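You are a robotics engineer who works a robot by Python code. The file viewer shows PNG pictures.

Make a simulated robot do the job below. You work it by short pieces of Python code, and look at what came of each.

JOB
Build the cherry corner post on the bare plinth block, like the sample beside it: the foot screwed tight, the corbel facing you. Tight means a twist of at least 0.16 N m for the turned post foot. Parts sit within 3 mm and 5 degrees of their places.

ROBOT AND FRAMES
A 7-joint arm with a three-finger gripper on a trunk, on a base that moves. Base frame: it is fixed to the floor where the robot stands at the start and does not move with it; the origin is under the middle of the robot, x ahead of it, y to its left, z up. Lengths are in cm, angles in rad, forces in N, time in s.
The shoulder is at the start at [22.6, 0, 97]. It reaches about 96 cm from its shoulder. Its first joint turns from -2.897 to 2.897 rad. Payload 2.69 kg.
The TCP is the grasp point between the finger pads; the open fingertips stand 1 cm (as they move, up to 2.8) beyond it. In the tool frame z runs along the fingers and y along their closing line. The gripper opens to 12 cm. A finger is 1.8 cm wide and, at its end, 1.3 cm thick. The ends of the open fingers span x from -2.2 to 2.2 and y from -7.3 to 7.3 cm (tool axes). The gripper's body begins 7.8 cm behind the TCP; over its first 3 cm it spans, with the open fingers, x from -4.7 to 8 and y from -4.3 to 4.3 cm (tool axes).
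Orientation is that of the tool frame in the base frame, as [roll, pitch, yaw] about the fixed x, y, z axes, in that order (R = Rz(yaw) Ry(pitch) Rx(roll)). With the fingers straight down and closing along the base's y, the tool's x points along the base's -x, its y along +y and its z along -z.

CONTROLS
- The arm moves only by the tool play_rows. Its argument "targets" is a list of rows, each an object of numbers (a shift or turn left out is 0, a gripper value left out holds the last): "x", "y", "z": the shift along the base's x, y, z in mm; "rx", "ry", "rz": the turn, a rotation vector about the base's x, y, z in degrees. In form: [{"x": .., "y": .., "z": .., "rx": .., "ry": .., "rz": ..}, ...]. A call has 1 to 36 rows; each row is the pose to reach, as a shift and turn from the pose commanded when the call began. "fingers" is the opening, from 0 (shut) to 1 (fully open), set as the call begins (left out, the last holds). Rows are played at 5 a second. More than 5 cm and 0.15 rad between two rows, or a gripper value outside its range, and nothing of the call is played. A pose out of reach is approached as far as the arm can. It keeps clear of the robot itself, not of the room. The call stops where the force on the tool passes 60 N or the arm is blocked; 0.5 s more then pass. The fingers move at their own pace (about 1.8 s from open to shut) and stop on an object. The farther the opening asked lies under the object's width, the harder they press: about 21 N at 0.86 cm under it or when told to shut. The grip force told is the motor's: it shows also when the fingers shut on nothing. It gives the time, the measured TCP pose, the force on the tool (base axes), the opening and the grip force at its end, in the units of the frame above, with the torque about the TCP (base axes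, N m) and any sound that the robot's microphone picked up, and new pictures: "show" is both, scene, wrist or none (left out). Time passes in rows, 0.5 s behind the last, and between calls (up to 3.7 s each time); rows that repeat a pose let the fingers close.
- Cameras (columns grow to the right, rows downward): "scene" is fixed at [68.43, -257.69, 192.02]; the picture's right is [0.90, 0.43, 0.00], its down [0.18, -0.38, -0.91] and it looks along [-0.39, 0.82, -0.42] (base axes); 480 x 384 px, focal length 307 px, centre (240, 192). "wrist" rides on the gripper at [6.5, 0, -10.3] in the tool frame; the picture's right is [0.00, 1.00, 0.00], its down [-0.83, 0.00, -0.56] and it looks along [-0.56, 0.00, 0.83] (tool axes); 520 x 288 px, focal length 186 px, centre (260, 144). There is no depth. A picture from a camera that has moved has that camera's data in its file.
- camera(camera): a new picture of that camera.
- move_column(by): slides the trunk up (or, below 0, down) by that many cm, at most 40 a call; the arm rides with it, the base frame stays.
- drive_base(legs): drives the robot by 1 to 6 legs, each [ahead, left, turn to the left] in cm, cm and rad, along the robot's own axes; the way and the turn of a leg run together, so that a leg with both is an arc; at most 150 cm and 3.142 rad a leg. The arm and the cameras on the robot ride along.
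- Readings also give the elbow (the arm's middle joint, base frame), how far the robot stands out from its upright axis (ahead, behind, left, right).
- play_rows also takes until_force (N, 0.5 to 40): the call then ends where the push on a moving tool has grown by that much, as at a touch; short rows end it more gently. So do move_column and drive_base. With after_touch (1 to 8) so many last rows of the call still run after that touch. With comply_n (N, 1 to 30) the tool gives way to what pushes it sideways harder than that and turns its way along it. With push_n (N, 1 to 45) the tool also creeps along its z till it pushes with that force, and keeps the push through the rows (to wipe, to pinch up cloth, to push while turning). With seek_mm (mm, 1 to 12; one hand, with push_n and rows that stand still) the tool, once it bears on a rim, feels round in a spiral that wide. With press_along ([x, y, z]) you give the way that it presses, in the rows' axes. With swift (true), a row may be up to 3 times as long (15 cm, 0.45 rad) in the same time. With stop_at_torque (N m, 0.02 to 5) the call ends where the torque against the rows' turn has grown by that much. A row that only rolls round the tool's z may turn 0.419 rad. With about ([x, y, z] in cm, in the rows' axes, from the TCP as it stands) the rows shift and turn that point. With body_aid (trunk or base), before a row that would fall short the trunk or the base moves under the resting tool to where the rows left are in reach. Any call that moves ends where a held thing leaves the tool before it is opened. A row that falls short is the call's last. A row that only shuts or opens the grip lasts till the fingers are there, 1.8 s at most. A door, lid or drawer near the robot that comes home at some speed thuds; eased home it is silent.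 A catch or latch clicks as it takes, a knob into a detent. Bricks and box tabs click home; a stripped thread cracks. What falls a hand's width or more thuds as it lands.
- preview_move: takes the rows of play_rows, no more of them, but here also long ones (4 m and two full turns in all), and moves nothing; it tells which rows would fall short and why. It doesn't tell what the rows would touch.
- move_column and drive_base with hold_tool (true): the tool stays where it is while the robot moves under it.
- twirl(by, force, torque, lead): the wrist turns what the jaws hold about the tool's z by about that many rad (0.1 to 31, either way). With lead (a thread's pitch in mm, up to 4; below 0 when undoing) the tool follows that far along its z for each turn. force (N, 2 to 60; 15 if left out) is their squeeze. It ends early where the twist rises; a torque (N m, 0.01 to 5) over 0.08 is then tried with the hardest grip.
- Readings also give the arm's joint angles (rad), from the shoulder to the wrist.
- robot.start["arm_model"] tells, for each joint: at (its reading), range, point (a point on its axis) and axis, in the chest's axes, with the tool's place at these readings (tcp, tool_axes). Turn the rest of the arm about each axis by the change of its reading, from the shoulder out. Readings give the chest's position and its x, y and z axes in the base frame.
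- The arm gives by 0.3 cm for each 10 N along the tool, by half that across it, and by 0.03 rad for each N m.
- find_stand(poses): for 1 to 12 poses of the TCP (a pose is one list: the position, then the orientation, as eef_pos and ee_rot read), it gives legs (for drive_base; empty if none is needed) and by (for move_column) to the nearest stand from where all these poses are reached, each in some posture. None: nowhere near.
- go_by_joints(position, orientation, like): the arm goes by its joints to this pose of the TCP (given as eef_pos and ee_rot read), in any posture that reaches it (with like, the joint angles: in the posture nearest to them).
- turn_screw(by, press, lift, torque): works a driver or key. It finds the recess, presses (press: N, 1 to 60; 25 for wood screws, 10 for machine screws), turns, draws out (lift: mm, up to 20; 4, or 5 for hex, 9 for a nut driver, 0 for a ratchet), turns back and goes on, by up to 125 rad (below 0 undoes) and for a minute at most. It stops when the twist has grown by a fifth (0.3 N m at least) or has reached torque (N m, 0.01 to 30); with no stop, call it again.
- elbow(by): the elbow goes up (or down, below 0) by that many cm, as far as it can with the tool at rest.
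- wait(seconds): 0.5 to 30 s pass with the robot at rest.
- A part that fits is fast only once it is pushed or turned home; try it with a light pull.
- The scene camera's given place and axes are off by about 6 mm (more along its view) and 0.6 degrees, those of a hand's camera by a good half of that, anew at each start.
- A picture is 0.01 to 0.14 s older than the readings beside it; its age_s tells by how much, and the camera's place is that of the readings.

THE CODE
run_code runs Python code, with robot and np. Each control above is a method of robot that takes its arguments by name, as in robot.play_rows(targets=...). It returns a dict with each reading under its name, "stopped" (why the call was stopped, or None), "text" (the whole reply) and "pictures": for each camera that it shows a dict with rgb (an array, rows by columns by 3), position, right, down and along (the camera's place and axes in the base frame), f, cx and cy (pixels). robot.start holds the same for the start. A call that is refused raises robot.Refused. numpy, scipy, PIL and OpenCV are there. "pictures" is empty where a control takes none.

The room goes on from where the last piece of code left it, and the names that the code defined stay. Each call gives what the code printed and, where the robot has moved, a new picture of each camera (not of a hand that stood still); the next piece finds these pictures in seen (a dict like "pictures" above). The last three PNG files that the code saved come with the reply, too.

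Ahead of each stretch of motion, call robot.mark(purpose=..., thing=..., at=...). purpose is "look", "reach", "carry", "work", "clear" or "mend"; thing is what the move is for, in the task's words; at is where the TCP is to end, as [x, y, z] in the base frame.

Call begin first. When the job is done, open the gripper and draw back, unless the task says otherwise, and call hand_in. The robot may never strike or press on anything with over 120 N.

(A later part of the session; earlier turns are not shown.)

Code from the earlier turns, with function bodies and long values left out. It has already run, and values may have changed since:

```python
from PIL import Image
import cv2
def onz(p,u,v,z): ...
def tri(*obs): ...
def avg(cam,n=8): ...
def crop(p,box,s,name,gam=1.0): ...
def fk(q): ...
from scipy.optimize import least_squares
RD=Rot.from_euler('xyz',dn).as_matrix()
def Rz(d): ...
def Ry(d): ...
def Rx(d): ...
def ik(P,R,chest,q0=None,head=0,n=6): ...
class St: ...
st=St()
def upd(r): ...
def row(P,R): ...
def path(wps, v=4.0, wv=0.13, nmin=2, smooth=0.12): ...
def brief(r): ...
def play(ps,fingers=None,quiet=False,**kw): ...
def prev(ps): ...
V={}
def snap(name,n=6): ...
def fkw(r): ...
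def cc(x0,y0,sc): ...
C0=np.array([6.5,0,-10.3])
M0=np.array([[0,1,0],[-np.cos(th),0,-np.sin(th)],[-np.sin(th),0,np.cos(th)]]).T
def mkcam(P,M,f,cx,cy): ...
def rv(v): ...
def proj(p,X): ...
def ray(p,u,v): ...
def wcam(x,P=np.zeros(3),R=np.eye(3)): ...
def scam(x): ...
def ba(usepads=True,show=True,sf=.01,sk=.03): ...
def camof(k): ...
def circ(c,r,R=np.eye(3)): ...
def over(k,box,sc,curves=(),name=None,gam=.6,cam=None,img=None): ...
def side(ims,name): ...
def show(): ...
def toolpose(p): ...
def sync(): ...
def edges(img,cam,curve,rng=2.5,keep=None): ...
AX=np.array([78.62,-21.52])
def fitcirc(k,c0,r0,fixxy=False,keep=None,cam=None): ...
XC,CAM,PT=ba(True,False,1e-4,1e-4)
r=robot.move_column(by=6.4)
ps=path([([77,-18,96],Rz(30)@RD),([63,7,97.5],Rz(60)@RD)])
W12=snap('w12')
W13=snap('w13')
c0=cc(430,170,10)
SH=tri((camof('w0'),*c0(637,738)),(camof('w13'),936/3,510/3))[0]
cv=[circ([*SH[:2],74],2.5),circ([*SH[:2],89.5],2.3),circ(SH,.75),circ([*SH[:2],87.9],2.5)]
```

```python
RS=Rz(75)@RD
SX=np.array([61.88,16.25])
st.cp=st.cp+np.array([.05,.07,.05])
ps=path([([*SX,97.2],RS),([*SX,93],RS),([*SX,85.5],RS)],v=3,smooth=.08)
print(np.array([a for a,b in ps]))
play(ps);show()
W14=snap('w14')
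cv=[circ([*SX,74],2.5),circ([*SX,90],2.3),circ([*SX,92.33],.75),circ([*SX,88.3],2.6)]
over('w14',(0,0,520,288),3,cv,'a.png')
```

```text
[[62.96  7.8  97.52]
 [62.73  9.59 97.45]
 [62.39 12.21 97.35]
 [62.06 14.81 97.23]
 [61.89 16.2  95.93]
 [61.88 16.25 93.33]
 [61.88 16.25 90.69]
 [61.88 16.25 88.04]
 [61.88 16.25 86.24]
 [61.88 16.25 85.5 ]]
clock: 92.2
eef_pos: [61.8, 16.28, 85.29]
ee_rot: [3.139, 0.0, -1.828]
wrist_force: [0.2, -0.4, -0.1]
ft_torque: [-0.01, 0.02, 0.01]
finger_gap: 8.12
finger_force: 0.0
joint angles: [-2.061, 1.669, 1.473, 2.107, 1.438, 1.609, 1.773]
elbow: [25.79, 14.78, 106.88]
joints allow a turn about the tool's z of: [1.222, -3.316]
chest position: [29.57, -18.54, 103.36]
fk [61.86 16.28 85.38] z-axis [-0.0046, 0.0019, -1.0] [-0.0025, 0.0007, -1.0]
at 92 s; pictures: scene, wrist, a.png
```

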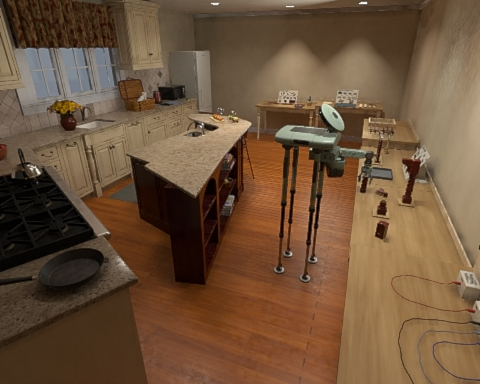

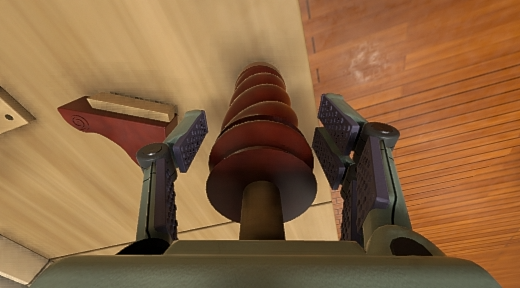

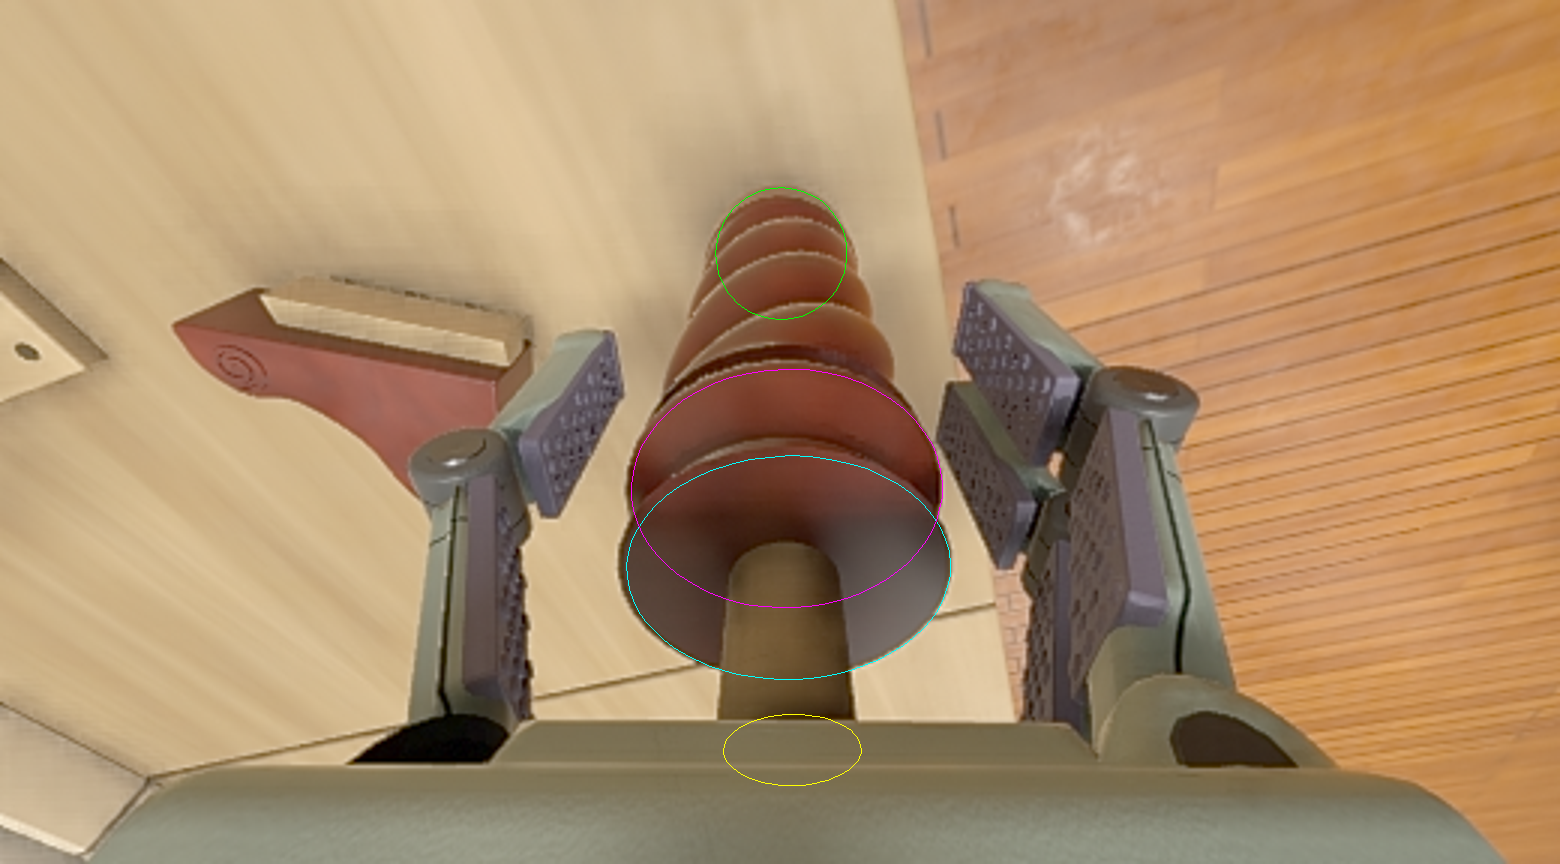

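```python
play([(st.cp,RS)]*3,fingers=0.0);show()
W15=snap('w15')
over('w15',(170,40,350,250),5,cv,'a.png')
# sample axis from its plate screws
sa=onz(camof('w13'),363/3,372/3,75.18);sb=onz(camof('w13'),283/3,436/3,75.18);print(sa,sb,onz(camof('w7'),375/5,90+272/5,75.18),onz(camof('w7'),316/5,90+456/5,75.18))
side([over('w13',(0,100,160,288),5,gam=.6),over('w2',(420,165,520,288),7,gam=.6)],'b.png')
```

```text
clock: 93.5
eef_pos: [61.81, 16.28, 85.29]
ee_rot: [3.138, 0.0, -1.828]
wrist_force: [0.7, 1.1, -0.8]
mean force: [0.03, 0.0, 0.14]
ft_torque: [0.02, 0.04, 0.01]
finger_gap: 5.05
finger_force: 20.9
joint angles: [-2.061, 1.669, 1.473, 2.107, 1.438, 1.609, 1.772]
elbow: [25.79, 14.78, 106.88]
joints allow a turn about the tool's z of: [1.222, -3.316]
chest position: [29.58, -18.54, 103.35]
fk [61.86 16.28 85.36] z-axis [-0.0047, 0.0019, -1.0] [-0.0035, 0.0009, -1.0]
[92.33  2.9  75.18] [101.59   3.51  75.18] [92.3   2.83 75.18] [91.64 12.19 75.18]
at 94 s; pictures: scene, wrist, a.png, b.png
```

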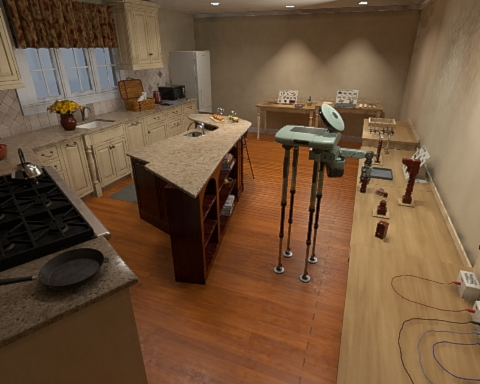

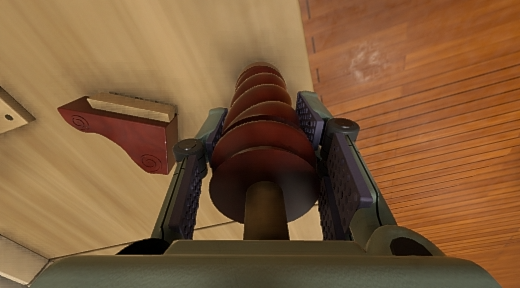

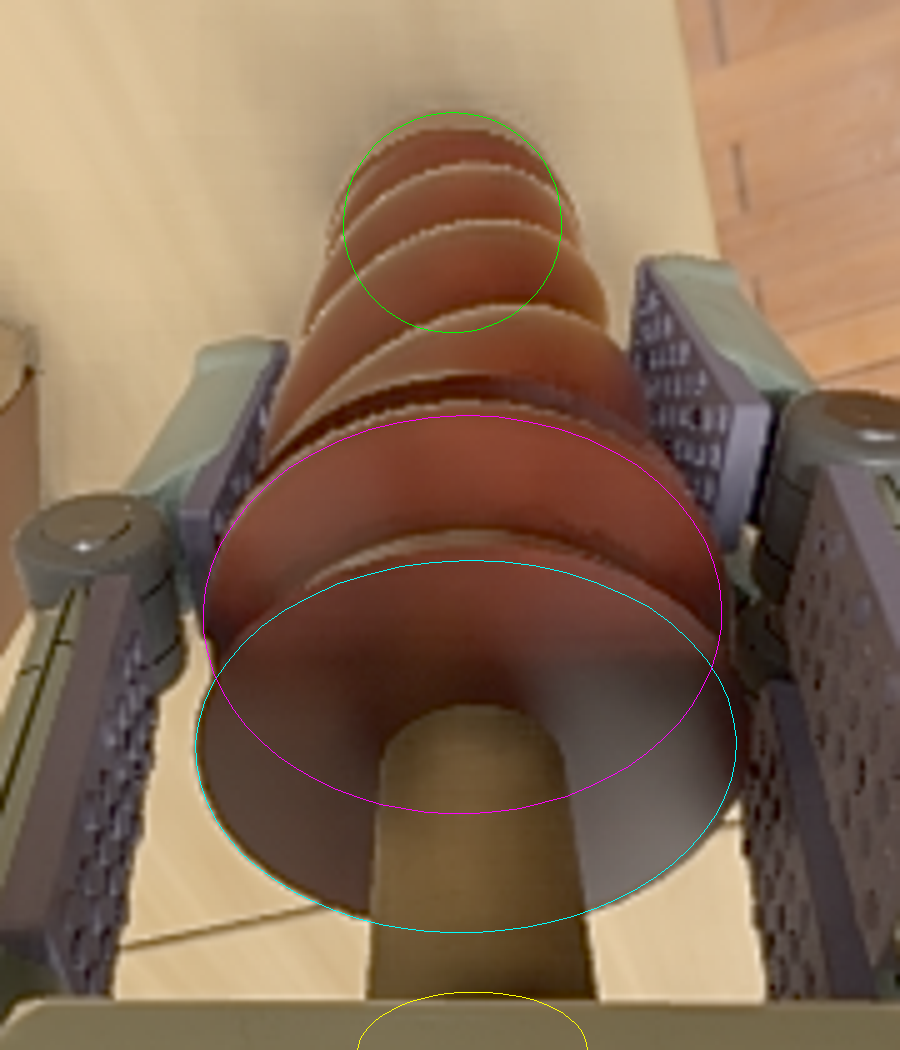

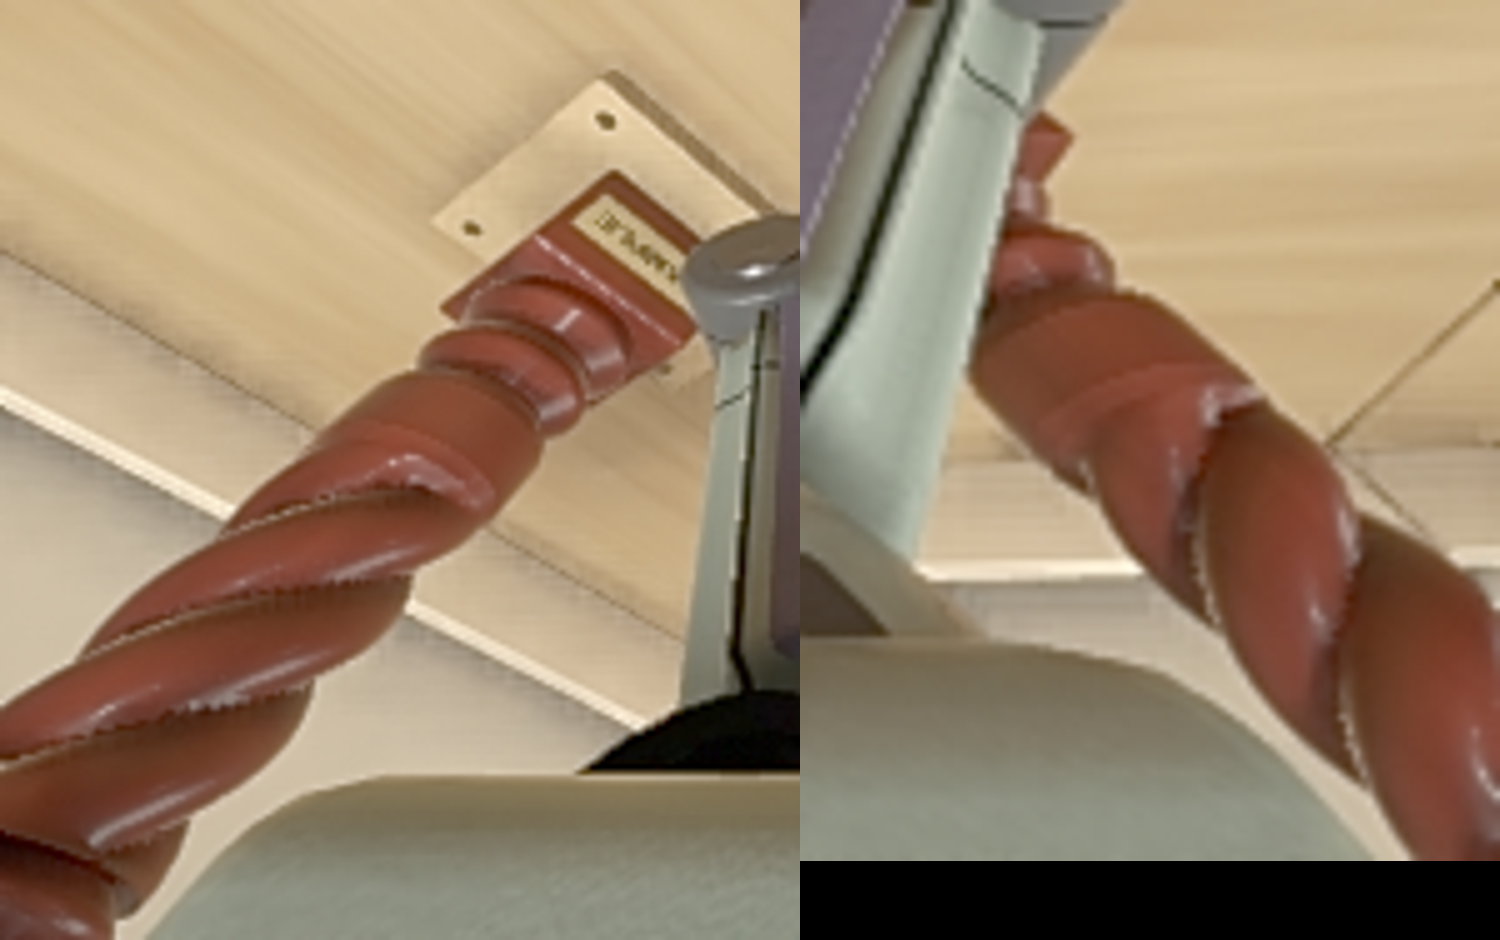

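```python
SA=np.array([96.62,7.85])
def redmask(k):
    a=V[k]['rgb'];return np.clip((0.66-a[...,1]/(a[...,0]+1e-3))/0.16+.5,0,1)
def sil(k,c,z0,n,pitch,phi,d,R=2.53,sc=3,box=None):
    zs=np.linspace(3.6,12.6,46);t=np.linspace(0,2*np.pi,73);m=np.zeros(((box[3]-box[1])*sc,(box[2]-box[0])*sc),np.uint8);cam=camof(k)
    for z in zs:
        r=R-d*(1-np.abs(np.cos(n/2*(t-phi)-np.pi*(z-8)/pitch)))
        uv=(proj(cam,np.c_[c[0]+r*np.cos(t),c[1]+r*np.sin(t),0*t+z0+z])-box[:2])*sc-.5
        cv2.fillPoly(m,[np.round(uv*8).astype(np.int32)],255,shift=3)
    return cv2.resize(m,None,fx=1/sc,fy=1/sc,interpolation=cv2.INTER_AREA)/255
def unwrap(k,c,z0,r=2.35):
    cam=camof(k);t=np.radians(np.arange(90,360,.5));z=np.arange(16,0,-.04);T,Z=np.meshgrid(t,z)
    P=np.stack([c[0]+r*np.cos(T),c[1]+r*np.sin(T),z0+Z],-1);uv=proj(cam,P)-.5
    vis=((cam['position']-P)[...,:2]*np.stack([np.cos(T),np.sin(T)],-1)).sum(-1)>0
    a=cv2.remap((255*(V[k]['rgb']/255)**.55).astype(np.float32),uv[...,0].astype(np.float32),uv[...,1].astype(np.float32),cv2.INTER_CUBIC)*vis[...,None]
    return np.clip(a,0,255).astype(np.uint8)
Image.fromarray(np.vstack([np.hstack([unwrap('w13',SA,84.85),unwrap('w2',SA,84.85)]),np.hstack([unwrap('w0',SX,74),unwrap('w13',SX,74)])])).save('a.png')
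```

```text
at 94 s; pictures: a.png
```

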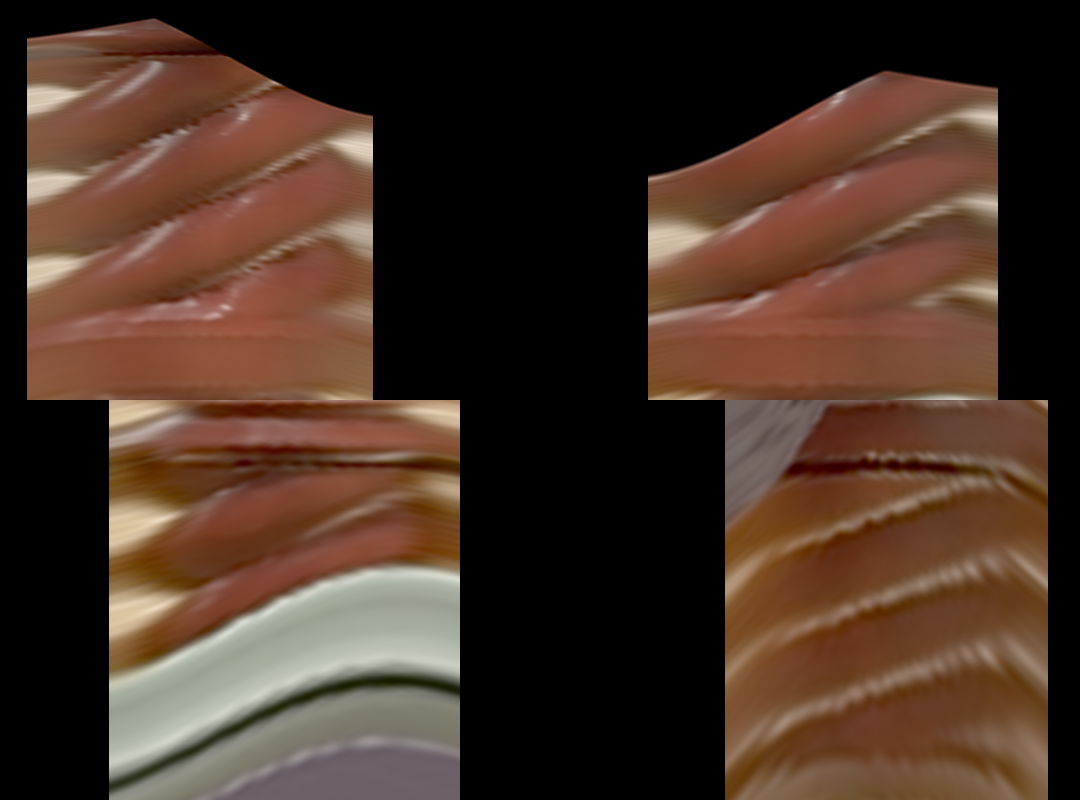

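```python
def fitph(k,c,z0,box,excl=None):
    m=redmask(k)[box[1]:box[3],box[0]:box[2]]
    full=sil(k,c,z0,4,3.44,0,0,box=box)>.5
    a=V[k]['rgb'][box[1]:box[3],box[0]:box[2]];ok=full&(a[...,1]<.92*a[...,0])
    best=[]
    for d in(.4,.55,.7,.85):
        e=[(((sil(k,c,z0,4,3.44,np.radians(ph),d,box=box)-m)**2)[ok].sum(),ph,d) for ph in range(0,90,3)]
        best.append(min(e))
    return sorted(best)[:2]
print(fitph('w13',SA,84.85,(0,160,130,288)));print(fitph('w2',SA,84.85,(440,190,520,288)));print(fitph('w0',SX,74,(430,170,520,260)));print(fitph('w13',SX,74,(265,85,330,185)));print(fitph('w14',SX,74,(200,50,320,170)))
ct=wcam(XC)
for k in('w14','w15'):
    P_,R_=toolpose(V[k])
    for nm,z,r0,keep in(('sh',P_[2]-90,2.33,lambda i,uv:uv[1]>178 and abs(uv[0]-264)>26),('base',P_[2]-74.1,2.5,lambda i,uv:uv[1]<70)):
        x=np.array([0,0,r0])
        for it in range(3):
            E=edges(V[k]['rgb'],ct,circ([x[0],x[1],z],x[2]),3 if it==0 else 1.5,keep=keep)
            x=least_squares(lambda x:[(proj(ct,circ([x[0],x[1],z],x[2])[i])-u)@n for i,u,n,g in E]+[(x[2]-r0)*50],x,loss='soft_l1',f_scale=.4).x
        print(k,nm,x.round(3).tolist(),P_+R_@[x[0],x[1],z])
```

```text
[(np.float64(262.34891796164715), 45, 0.55), (np.float64(265.60882093054056), 45, 0.7)]
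[(np.float64(130.56725895967242), 36, 0.4), (np.float64(132.4417042880896), 42, 0.55)]
[(np.float64(55.270316277390165), 24, 0.85), (np.float64(56.06142827915317), 21, 0.7)]
[(np.float64(211.76550388195534), 39, 0.4), (np.float64(216.74747281340706), 39, 0.55)]
[(np.float64(348.7536182793482), 42, 0.4), (np.float64(422.48964349059105), 54, 0.55)]
w14 sh [0.094, -0.063, 2.354] [61.92 16.18 90.  ]
w14 base [-0.202, -0.127, 2.501] [61.99 16.47 74.1 ]
w15 sh [0.096, 0.066, 2.358] [61.81 16.21 90.  ]
w15 base [-0.234, -0.039, 2.501] [61.92 16.53 74.1 ]
at 94 s; pictures: none, as the robot has not moved
```

```python
RS2=Rz(8)@RD
bot=np.array([0.065,-0.02,11.42])
Tg=np.array([*AX,84.87])-RS2@bot;print(Tg)
sync()
robot.mark(purpose="carry",thing="twisted post shaft",at=Tg.round(1).tolist())
ps=path([([62.2,15.5,91],RS),([68,3,99],Rz(50)@RD),([75.5,-14.5,101.8],Rz(17)@RD),([*Tg[:2],101.6],RS2),([*Tg[:2],100.0],RS2)],v=3.5);prev(ps)
play(ps);show()
W16=snap('w16')
pl=[np.array([PT[k] for k in('c1','c2','c3','c4','c1')])]+[circ(PT[k],.38) for k in('s1','s2','s3','s4')]
over('w16',(160,0,360,240),4,pl+[circ([*AX,84.87],2.3),circ([*AX,83.1],2.65)],'a.png')
S1=avg('scene',6);over('S',(360,150,410,225),14,[np.array([[*AX,75],[*AX,108]])],'b.png',img=S1)
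```

```text
[ 78.68 -21.49  96.29]
every row is in reach
clock: 97.6
eef_pos: [78.6, -21.75, 100.1]
ee_rot: [-3.135, -0.003, -3.011]
wrist_force: [0.1, -0.2, -2.5]
ft_torque: [0.0, 0.05, 0.0]
finger_gap: 5.05
finger_force: 20.4
joint angles: [-1.038, 1.937, 1.223, 2.025, 1.082, 1.696, 1.923]
elbow: [59.36, 8.4, 117.2]
joints allow a turn about the tool's z of: [1.222, -5.061]
chest position: [29.59, -18.54, 103.38]
fk [ 78.6  -21.75 100.11] z-axis [-0.0025, -0.0058, -1.0] [-0.0021, -0.0069, -1.0]
at 98 s; pictures: scene, wrist, a.png, b.png
```

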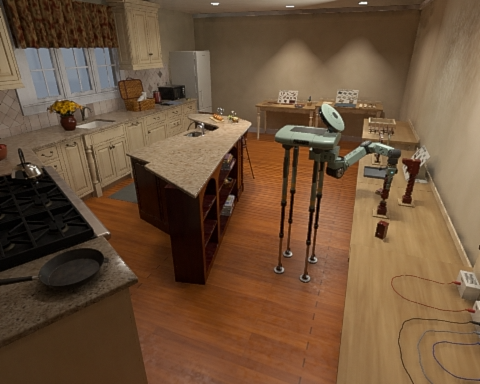

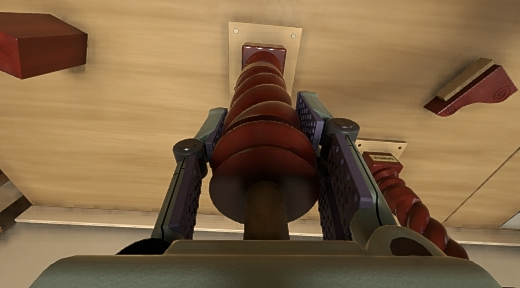

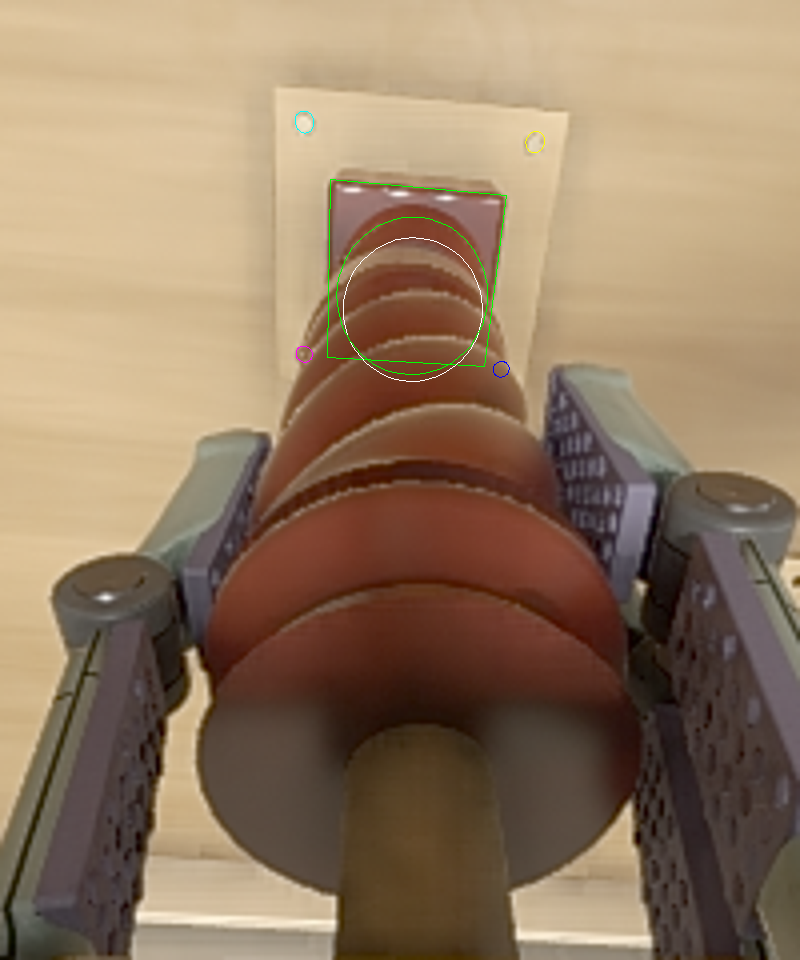

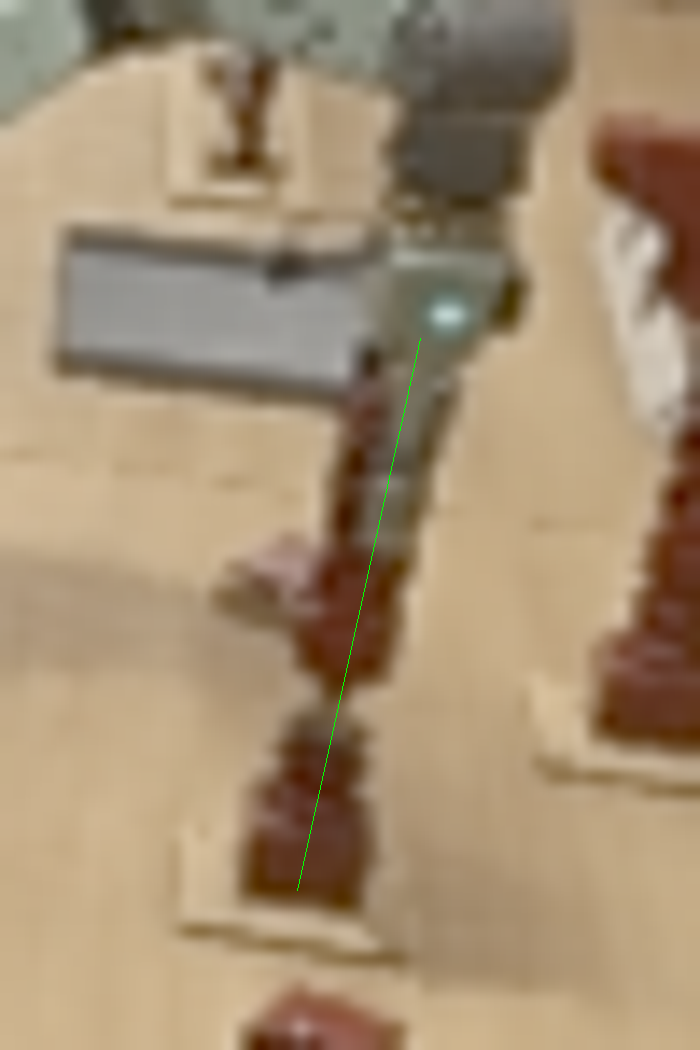

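```python
sync()
play([(np.array([*Tg[:2],99.8]),RS2),(np.array([*Tg[:2],99.45]),RS2)],quiet=True)
p1,R1=fkw(st.r);e=(p1+R1@bot)[:2]-AX;print('err',e);show()
T2=Tg[:2]-0.7*e
ps=[(np.array([*T2,z]),RS2) for z in np.arange(99.4,95.9,-0.25)]
play(ps,until_force=6);show()
p1,R1=fkw(st.r);print(p1+R1@bot)
```

```text
err [0.13 0.06]
fk [ 78.75 -21.4   99.51] z-axis [0.0057, -0.0025, -1.0] [0.0032, -0.0012, -1.0]
clock: 101.6
eef_pos: [78.5, -21.4, 96.54]
ee_rot: [-3.135, 0.005, -3.001]
wrist_force: [0.4, -1.0, -1.7]
ft_torque: [-0.05, -0.01, 0.0]
finger_gap: 5.05
finger_force: 20.8
joint angles: [-1.054, 1.892, 1.278, 2.086, 1.148, 1.646, 1.901]
elbow: [59.14, 8.92, 115.84]
joints allow a turn about the tool's z of: [1.222, -4.887]
chest position: [29.59, -18.54, 103.37]
stopped in row 14: the force on the tool changed by as much as was asked; the commanded pose now lies on the row's line, as far along as the tool got
STOPPED stopped in row 14: the force on the tool changed by as much as was asked; the commanded pose now lies on the row's line, as far along as the tool got
fk [ 78.5  -21.36  96.59] z-axis [0.0042, -0.0063, -1.0] [0.0059, -0.0058, -1.0]
[ 78.48 -21.47  85.17]
at 102 s; pictures: scene, wrist
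```

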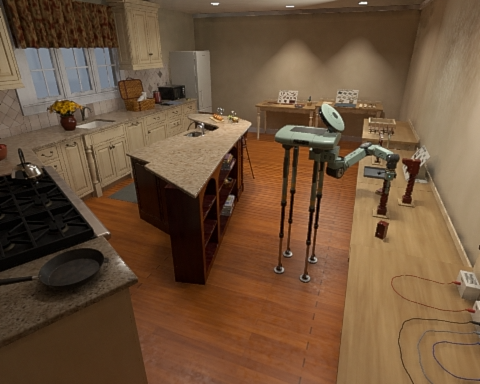

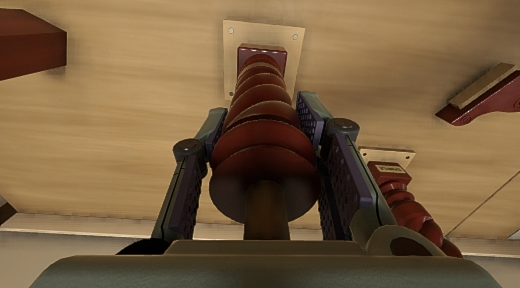

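```python
W17=snap('w17')
robot.mark(purpose="work",thing="twisted post shaft",at=Tg.round(1).tolist())
r=robot.play_rows(targets=[{"x":0.8,"y":-0.6}]*8,push_n=25);upd(r);sync();brief(r);show()
p1,R1=fkw(st.r);print(p1+R1@bot)
W18=snap('w18')
keep=lambda i,uv:uv[1]>178 and abs(uv[0]-264)>26
for k in('w15','w17','w18'):
    c=fitcirc(k,np.array([.09,.06,-4.63]),2.358,keep=keep,cam=ct);P_,R_=toolpose(V[k]);print(k,c,P_+R_@c)
side([over(k,(180,40,350,250),4,[circ([.09,.06,-4.63],2.358)],cam=ct) for k in('w17','w18')],'a.png')
```

```text
clock: 103.4
eef_pos: [78.65, -21.53, 95.77]
ee_rot: [-3.136, 0.006, -3.002]
wrist_force: [-0.7, -2.0, 21.5]
mean force: [1.03, -2.07, 15.58]
ft_torque: [-0.05, 0.06, -0.05]
finger_gap: 5.01
finger_force: 20.9
joint angles: [-1.047, 1.885, 1.297, 2.093, 1.166, 1.634, 1.897]
elbow: [59.43, 9.2, 115.32]
joints allow a turn about the tool's z of: [1.222, -4.887]
chest position: [29.54, -18.56, 103.35]
fk [ 78.61 -21.54  95.79] z-axis [0.0071, -0.0033, -1.0] [0.0067, -0.0047, -1.0]
[ 78.63 -21.61  84.37]
w15 [ 0.1   0.07 -4.67] [61.8 16.2 90. ]
w17 [ 0.16  0.07 -4.68] [ 78.32 -21.28 101.26]
w18 [ 0.24  0.05 -4.8 ] [ 78.34 -21.49 100.58]
at 103 s; pictures: scene, wrist, a.png
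```

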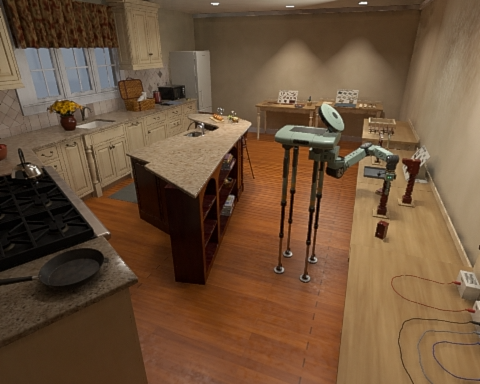

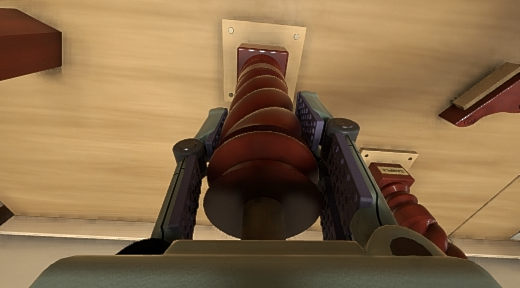

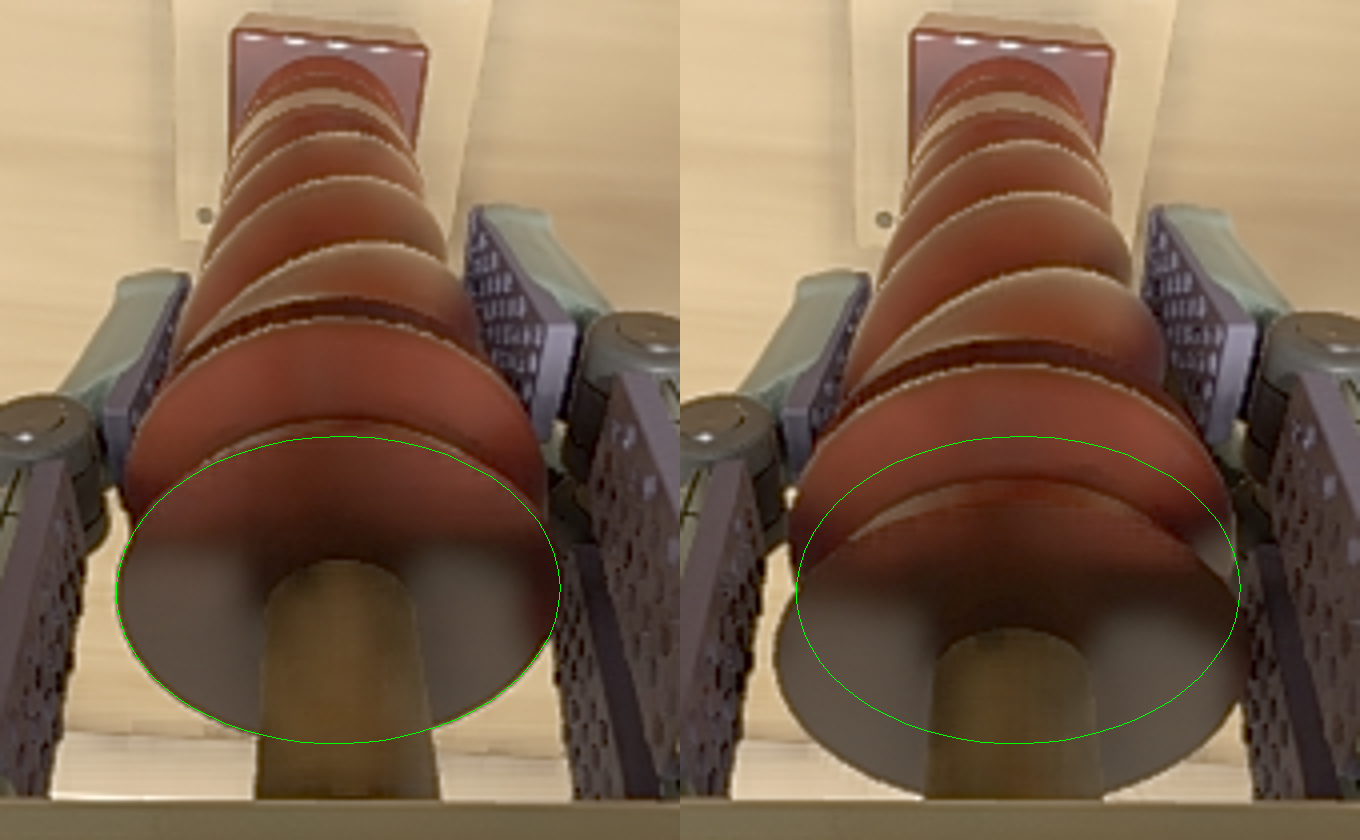

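```python
keep2=lambda i,uv:uv[1]>192 and abs(uv[0]-264)>28 and uv[1]<237
c=fitcirc('w18',np.array([.0,.0,-5.35]),2.358,keep=keep2,cam=ct);P_,R_=toolpose(V['w18']);print(c,P_+R_@c)
over('w18',(180,40,350,250),4,[circ(c,2.358)],'a.png',cam=ct)
p=V['w18'];R3=np.array([p['right'],p['down'],p['along']]).T@M0.T;print(p['position']-R3@C0)
S1=avg('scene',6);over('S',(360,150,430,225),14,[np.array([[*AX,75],[*AX,108]])],'b.png',img=S1)
```

```text
[ 0.05  0.   -5.4 ] [ 78.53 -21.51 101.19]
[ 78.63 -21.44  95.79]
at 103 s; pictures: a.png, b.png
```

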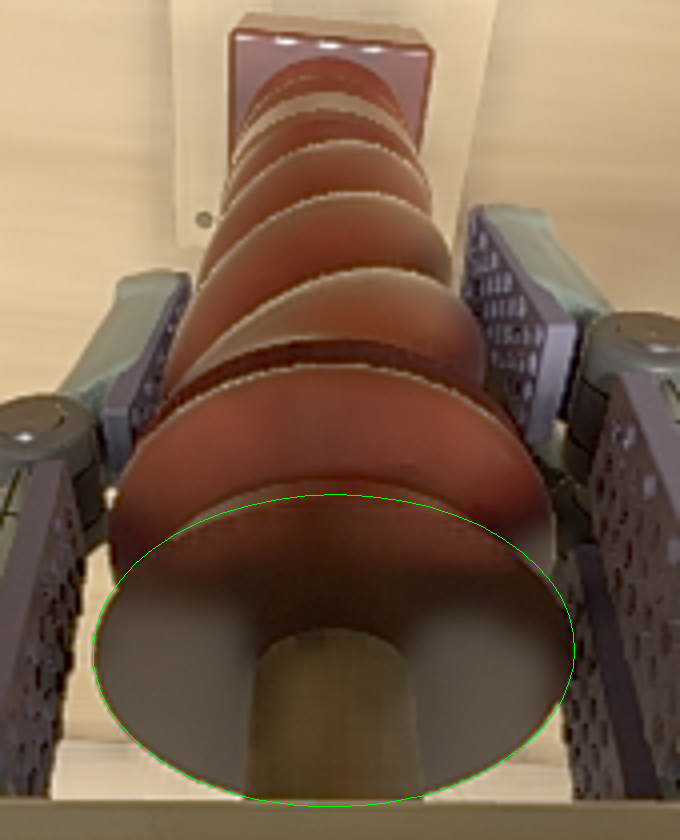

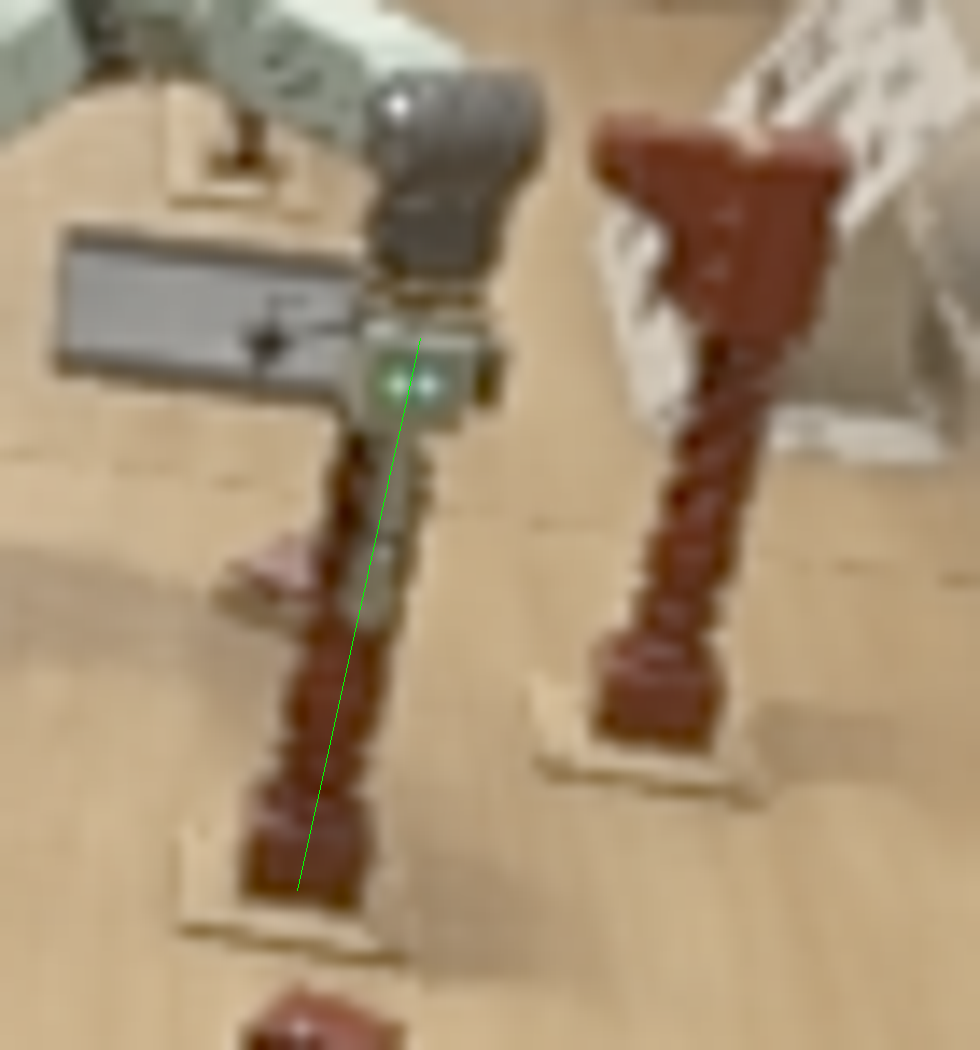

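```python
r=robot.play_rows(targets=[{"z":0}]*8,push_n=42);upd(r);sync();brief(r);show()
W19=snap('w19')
c=fitcirc('w19',np.array([.0,.0,-5.5]),2.358,keep=keep2,cam=ct);P_,R_=toolpose(V['w19']);print(c,P_+R_@c)
side([over(k,(180,40,350,250),4,[circ(c,2.358)],cam=ct) for k in('w18','w19')],'a.png')
```

```text
clock: 105.4
eef_pos: [78.64, -21.54, 95.75]
ee_rot: [-3.136, 0.008, -3.0]
wrist_force: [-1.3, -0.2, 37.7]
mean force: [-0.28, -1.21, 37.56]
ft_torque: [0.02, 0.13, -0.01]
finger_gap: 5.01
finger_force: 20.5
joint angles: [-1.045, 1.883, 1.3, 2.091, 1.169, 1.635, 1.897]
elbow: [59.52, 9.13, 115.39]
joints allow a turn about the tool's z of: [1.222, -4.887]
chest position: [29.45, -18.48, 103.39]
fk [ 78.61 -21.43  95.79] z-axis [0.0074, -0.0023, -1.0] [0.0087, -0.0044, -1.0]
[ 0.05  0.   -5.41] [ 78.53 -21.44 101.19]
at 105 s; pictures: scene, wrist, a.png
```

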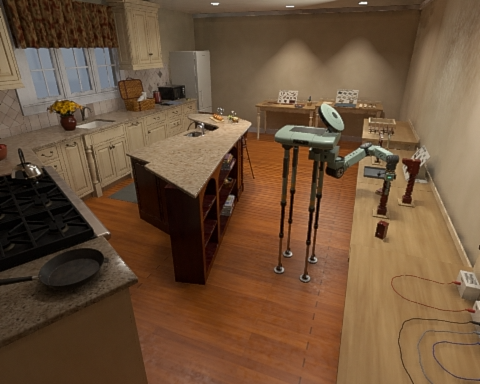

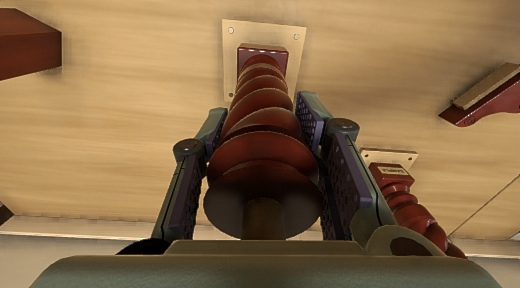

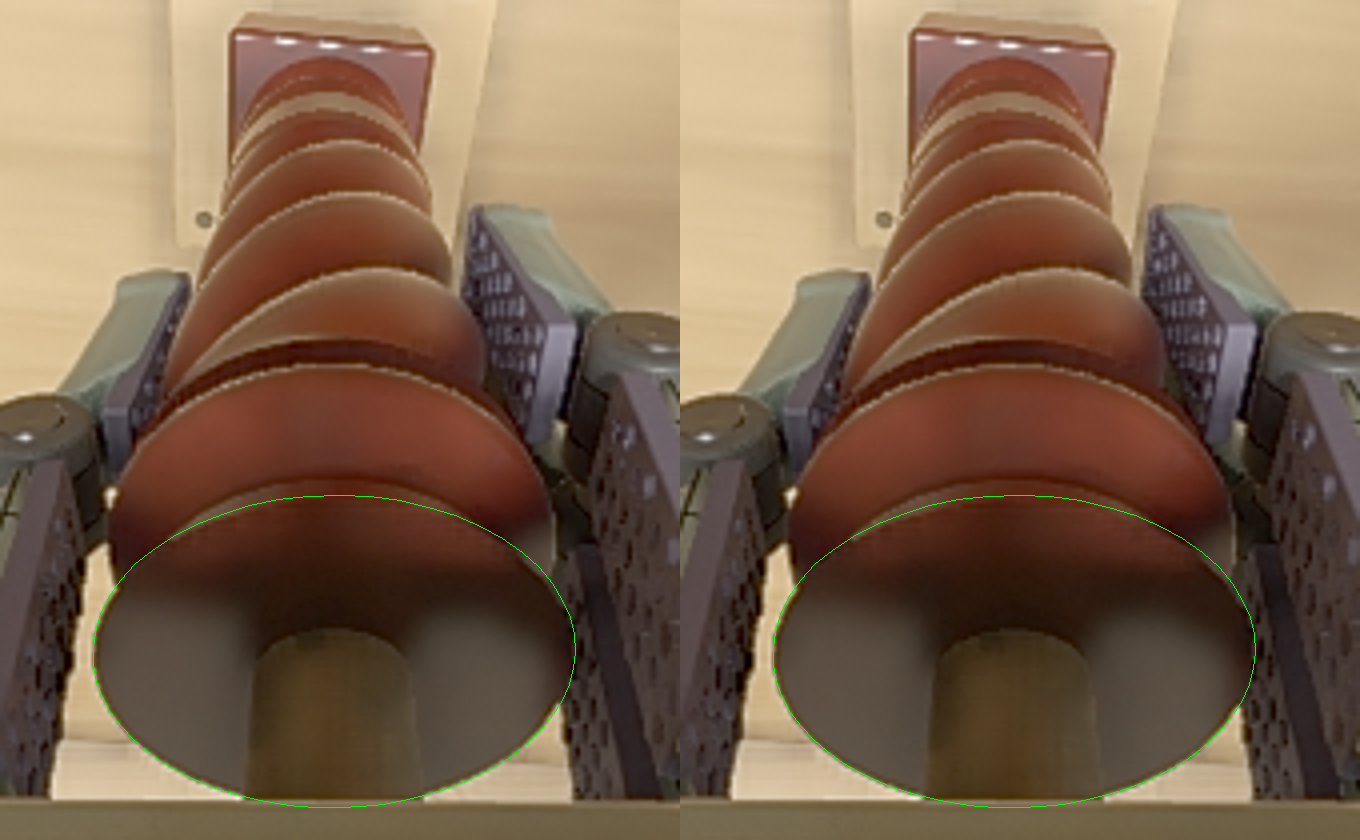

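```python
r=robot.play_rows(targets=[{"z":2.0}]*3);upd(r);brief(r);show()
```

```text
clock: 106.1
eef_pos: [78.62, -21.55, 95.75]
ee_rot: [-3.136, 0.008, -3.0]
wrist_force: [0.7, -0.1, 36.1]
mean force: [1.54, -0.16, 36.53]
ft_torque: [0.02, 0.13, -0.03]
finger_gap: 5.01
finger_force: 21.0
joint angles: [-1.045, 1.883, 1.299, 2.093, 1.169, 1.634, 1.895]
elbow: [59.52, 9.13, 115.39]
joints allow a turn about the tool's z of: [1.222, -4.887]
chest position: [29.48, -18.48, 103.38]
fk [ 78.6  -21.49  95.77] z-axis [0.0081, -0.0029, -1.0] [0.0087, -0.0044, -1.0]
at 106 s; pictures: scene, wrist
```

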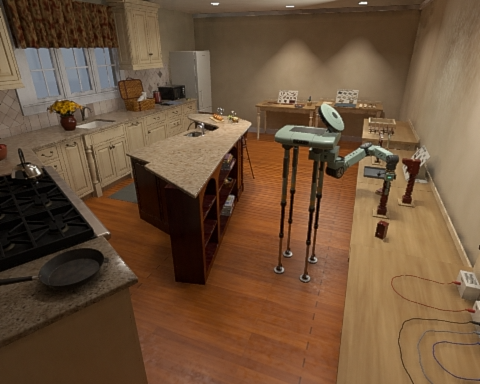

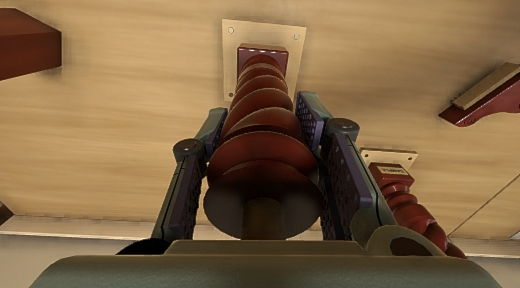

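```python
r=robot.play_rows(targets=[{"z":z} for z in(4,8,11,13,13,13)]);upd(r);brief(r);show()
W20=snap('w20')
c=fitcirc('w20',np.array([.0,.0,-5.4]),2.358,keep=keep2,cam=ct);P_,R_=toolpose(V['w20']);print(c,P_+R_@c)
```

```text
clock: 107.4
eef_pos: [78.64, -21.53, 95.76]
ee_rot: [-3.136, 0.006, -3.0]
wrist_force: [1.7, -1.8, 4.5]
mean force: [1.56, -2.07, 4.83]
ft_torque: [-0.11, -0.14, -0.03]
finger_gap: 5.01
finger_force: 20.6
joint angles: [-1.049, 1.885, 1.293, 2.096, 1.166, 1.635, 1.894]
elbow: [59.41, 9.12, 115.42]
joints allow a turn about the tool's z of: [1.222, -4.887]
chest position: [29.53, -18.57, 103.37]
fk [ 78.52 -21.54  95.85] z-axis [0.0085, -0.0031, -1.0] [0.0067, -0.0047, -1.0]
[ 0.03  0.   -5.4 ] [ 78.48 -21.5  101.21]
at 107 s; pictures: scene, wrist
```

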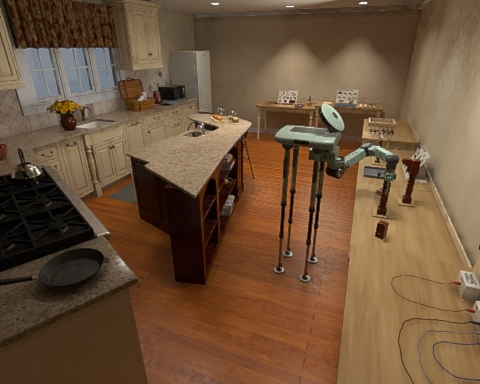

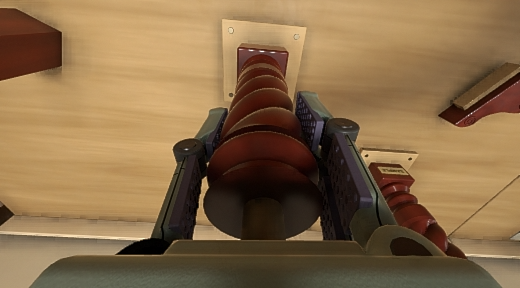

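```python
r=robot.play_rows(targets=[{"z":z} for z in(2.5,4.7,4.7,4.7,4.7)]);upd(r);brief(r);show()
W20=snap('w20')
c=fitcirc('w20',np.array([.0,.0,-5.4]),2.358,keep=keep2,cam=ct);P_,R_=toolpose(V['w20']);print(c,P_+R_@c)
```

```text
clock: 108.5
eef_pos: [78.5, -21.35, 95.96]
ee_rot: [-3.135, 0.004, -3.002]
wrist_force: [2.2, -1.9, -3.3]
mean force: [1.62, -2.31, -2.69]
ft_torque: [-0.17, -0.17, -0.01]
finger_gap: 5.01
finger_force: 19.9
joint angles: [-1.051, 1.885, 1.29, 2.093, 1.162, 1.639, 1.895]
elbow: [59.5, 9.4, 115.36]
joints allow a turn about the tool's z of: [1.222, -4.887]
chest position: [29.57, -18.57, 103.37]
fk [ 78.54 -21.44  95.96] z-axis [0.0054, -0.0038, -1.0] [0.0049, -0.006, -1.0]
[ 0.04  0.01 -5.41] [ 78.47 -21.4  101.36]
at 109 s; pictures: scene, wrist
```

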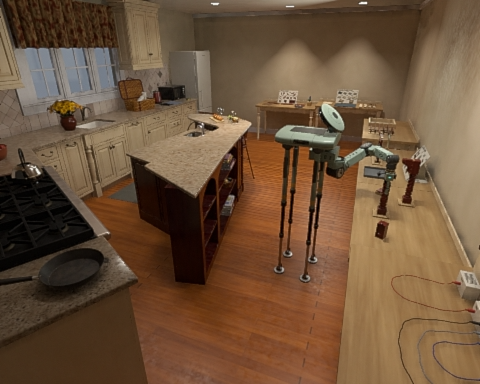

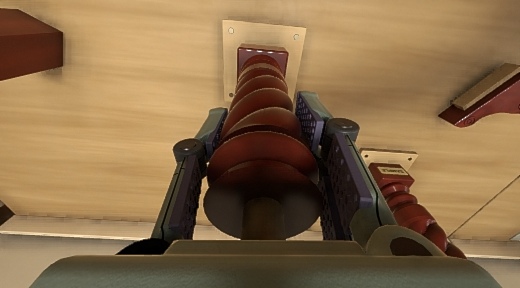

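```python
from scipy.optimize import brentq
def vedge(k,u,v0,v1):
    a=np.sqrt(V[k]['rgb'][v0:v1,u-2:u+3].mean(1));g=(np.diff(a,axis=0)**2).sum(1);j=np.argmax(g);w_=g[max(j-1,0):j+2];return v0+1+(np.arange(max(j-1,0),max(j-1,0)+len(w_))*w_).sum()/w_.sum()
for k in('w6','w8','w11'):
    c=fitcirc(k,np.array([-.06,0,-3.2 if k!='w11' else -2.6]),.845,cam=ct)
    v=vedge(k,262,122,136)
    for rd in(.93,.95,.97):
        z=brentq(lambda z:proj(ct,[c[0]+rd,c[1],z])[1]-v,-3,3);print(k,c,v,rd,'dowel length',round(z-c[2],2))
cv=[circ([*SA,80.1],2.8),circ([*SA,85.1],2.3),circ([*SA,85.4],2.5),circ([*SA,88.3+11.17],2.65),circ([*SA,87.5+11.17],2.5)]
cv2_=[circ([*SX,74.25],2.5),circ([*SX,90],2.36),circ([*SX,74],2.3),circ([*SX,88.3],2.65),circ([*SX,87.5],2.5)]
side([over('w13',(0,110,150,288),6,cv),over('w0',(440,180,510,255),9,cv2_)],'a.png')
```

```text
w6 [-0.11  0.01 -3.16] 130.93946040816886 0.93 dowel length 2.72
w6 [-0.11  0.01 -3.16] 130.93946040816886 0.95 dowel length 2.68
w6 [-0.11  0.01 -3.16] 130.93946040816886 0.97 dowel length 2.65
w8 [-0.1   0.01 -3.17] 130.98066788342481 0.93 dowel length 2.7
w8 [-0.1   0.01 -3.17] 130.98066788342481 0.95 dowel length 2.67
w8 [-0.1   0.01 -3.17] 130.98066788342481 0.97 dowel length 2.63
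w11 [-0.19 -0.02 -2.6 ] 126.83435854764296 0.93 dowel length 2.82
w11 [-0.19 -0.02 -2.6 ] 126.83435854764296 0.95 dowel length 2.78
w11 [-0.19 -0.02 -2.6 ] 126.83435854764296 0.97 dowel length 2.75
at 109 s; pictures: a.png
```

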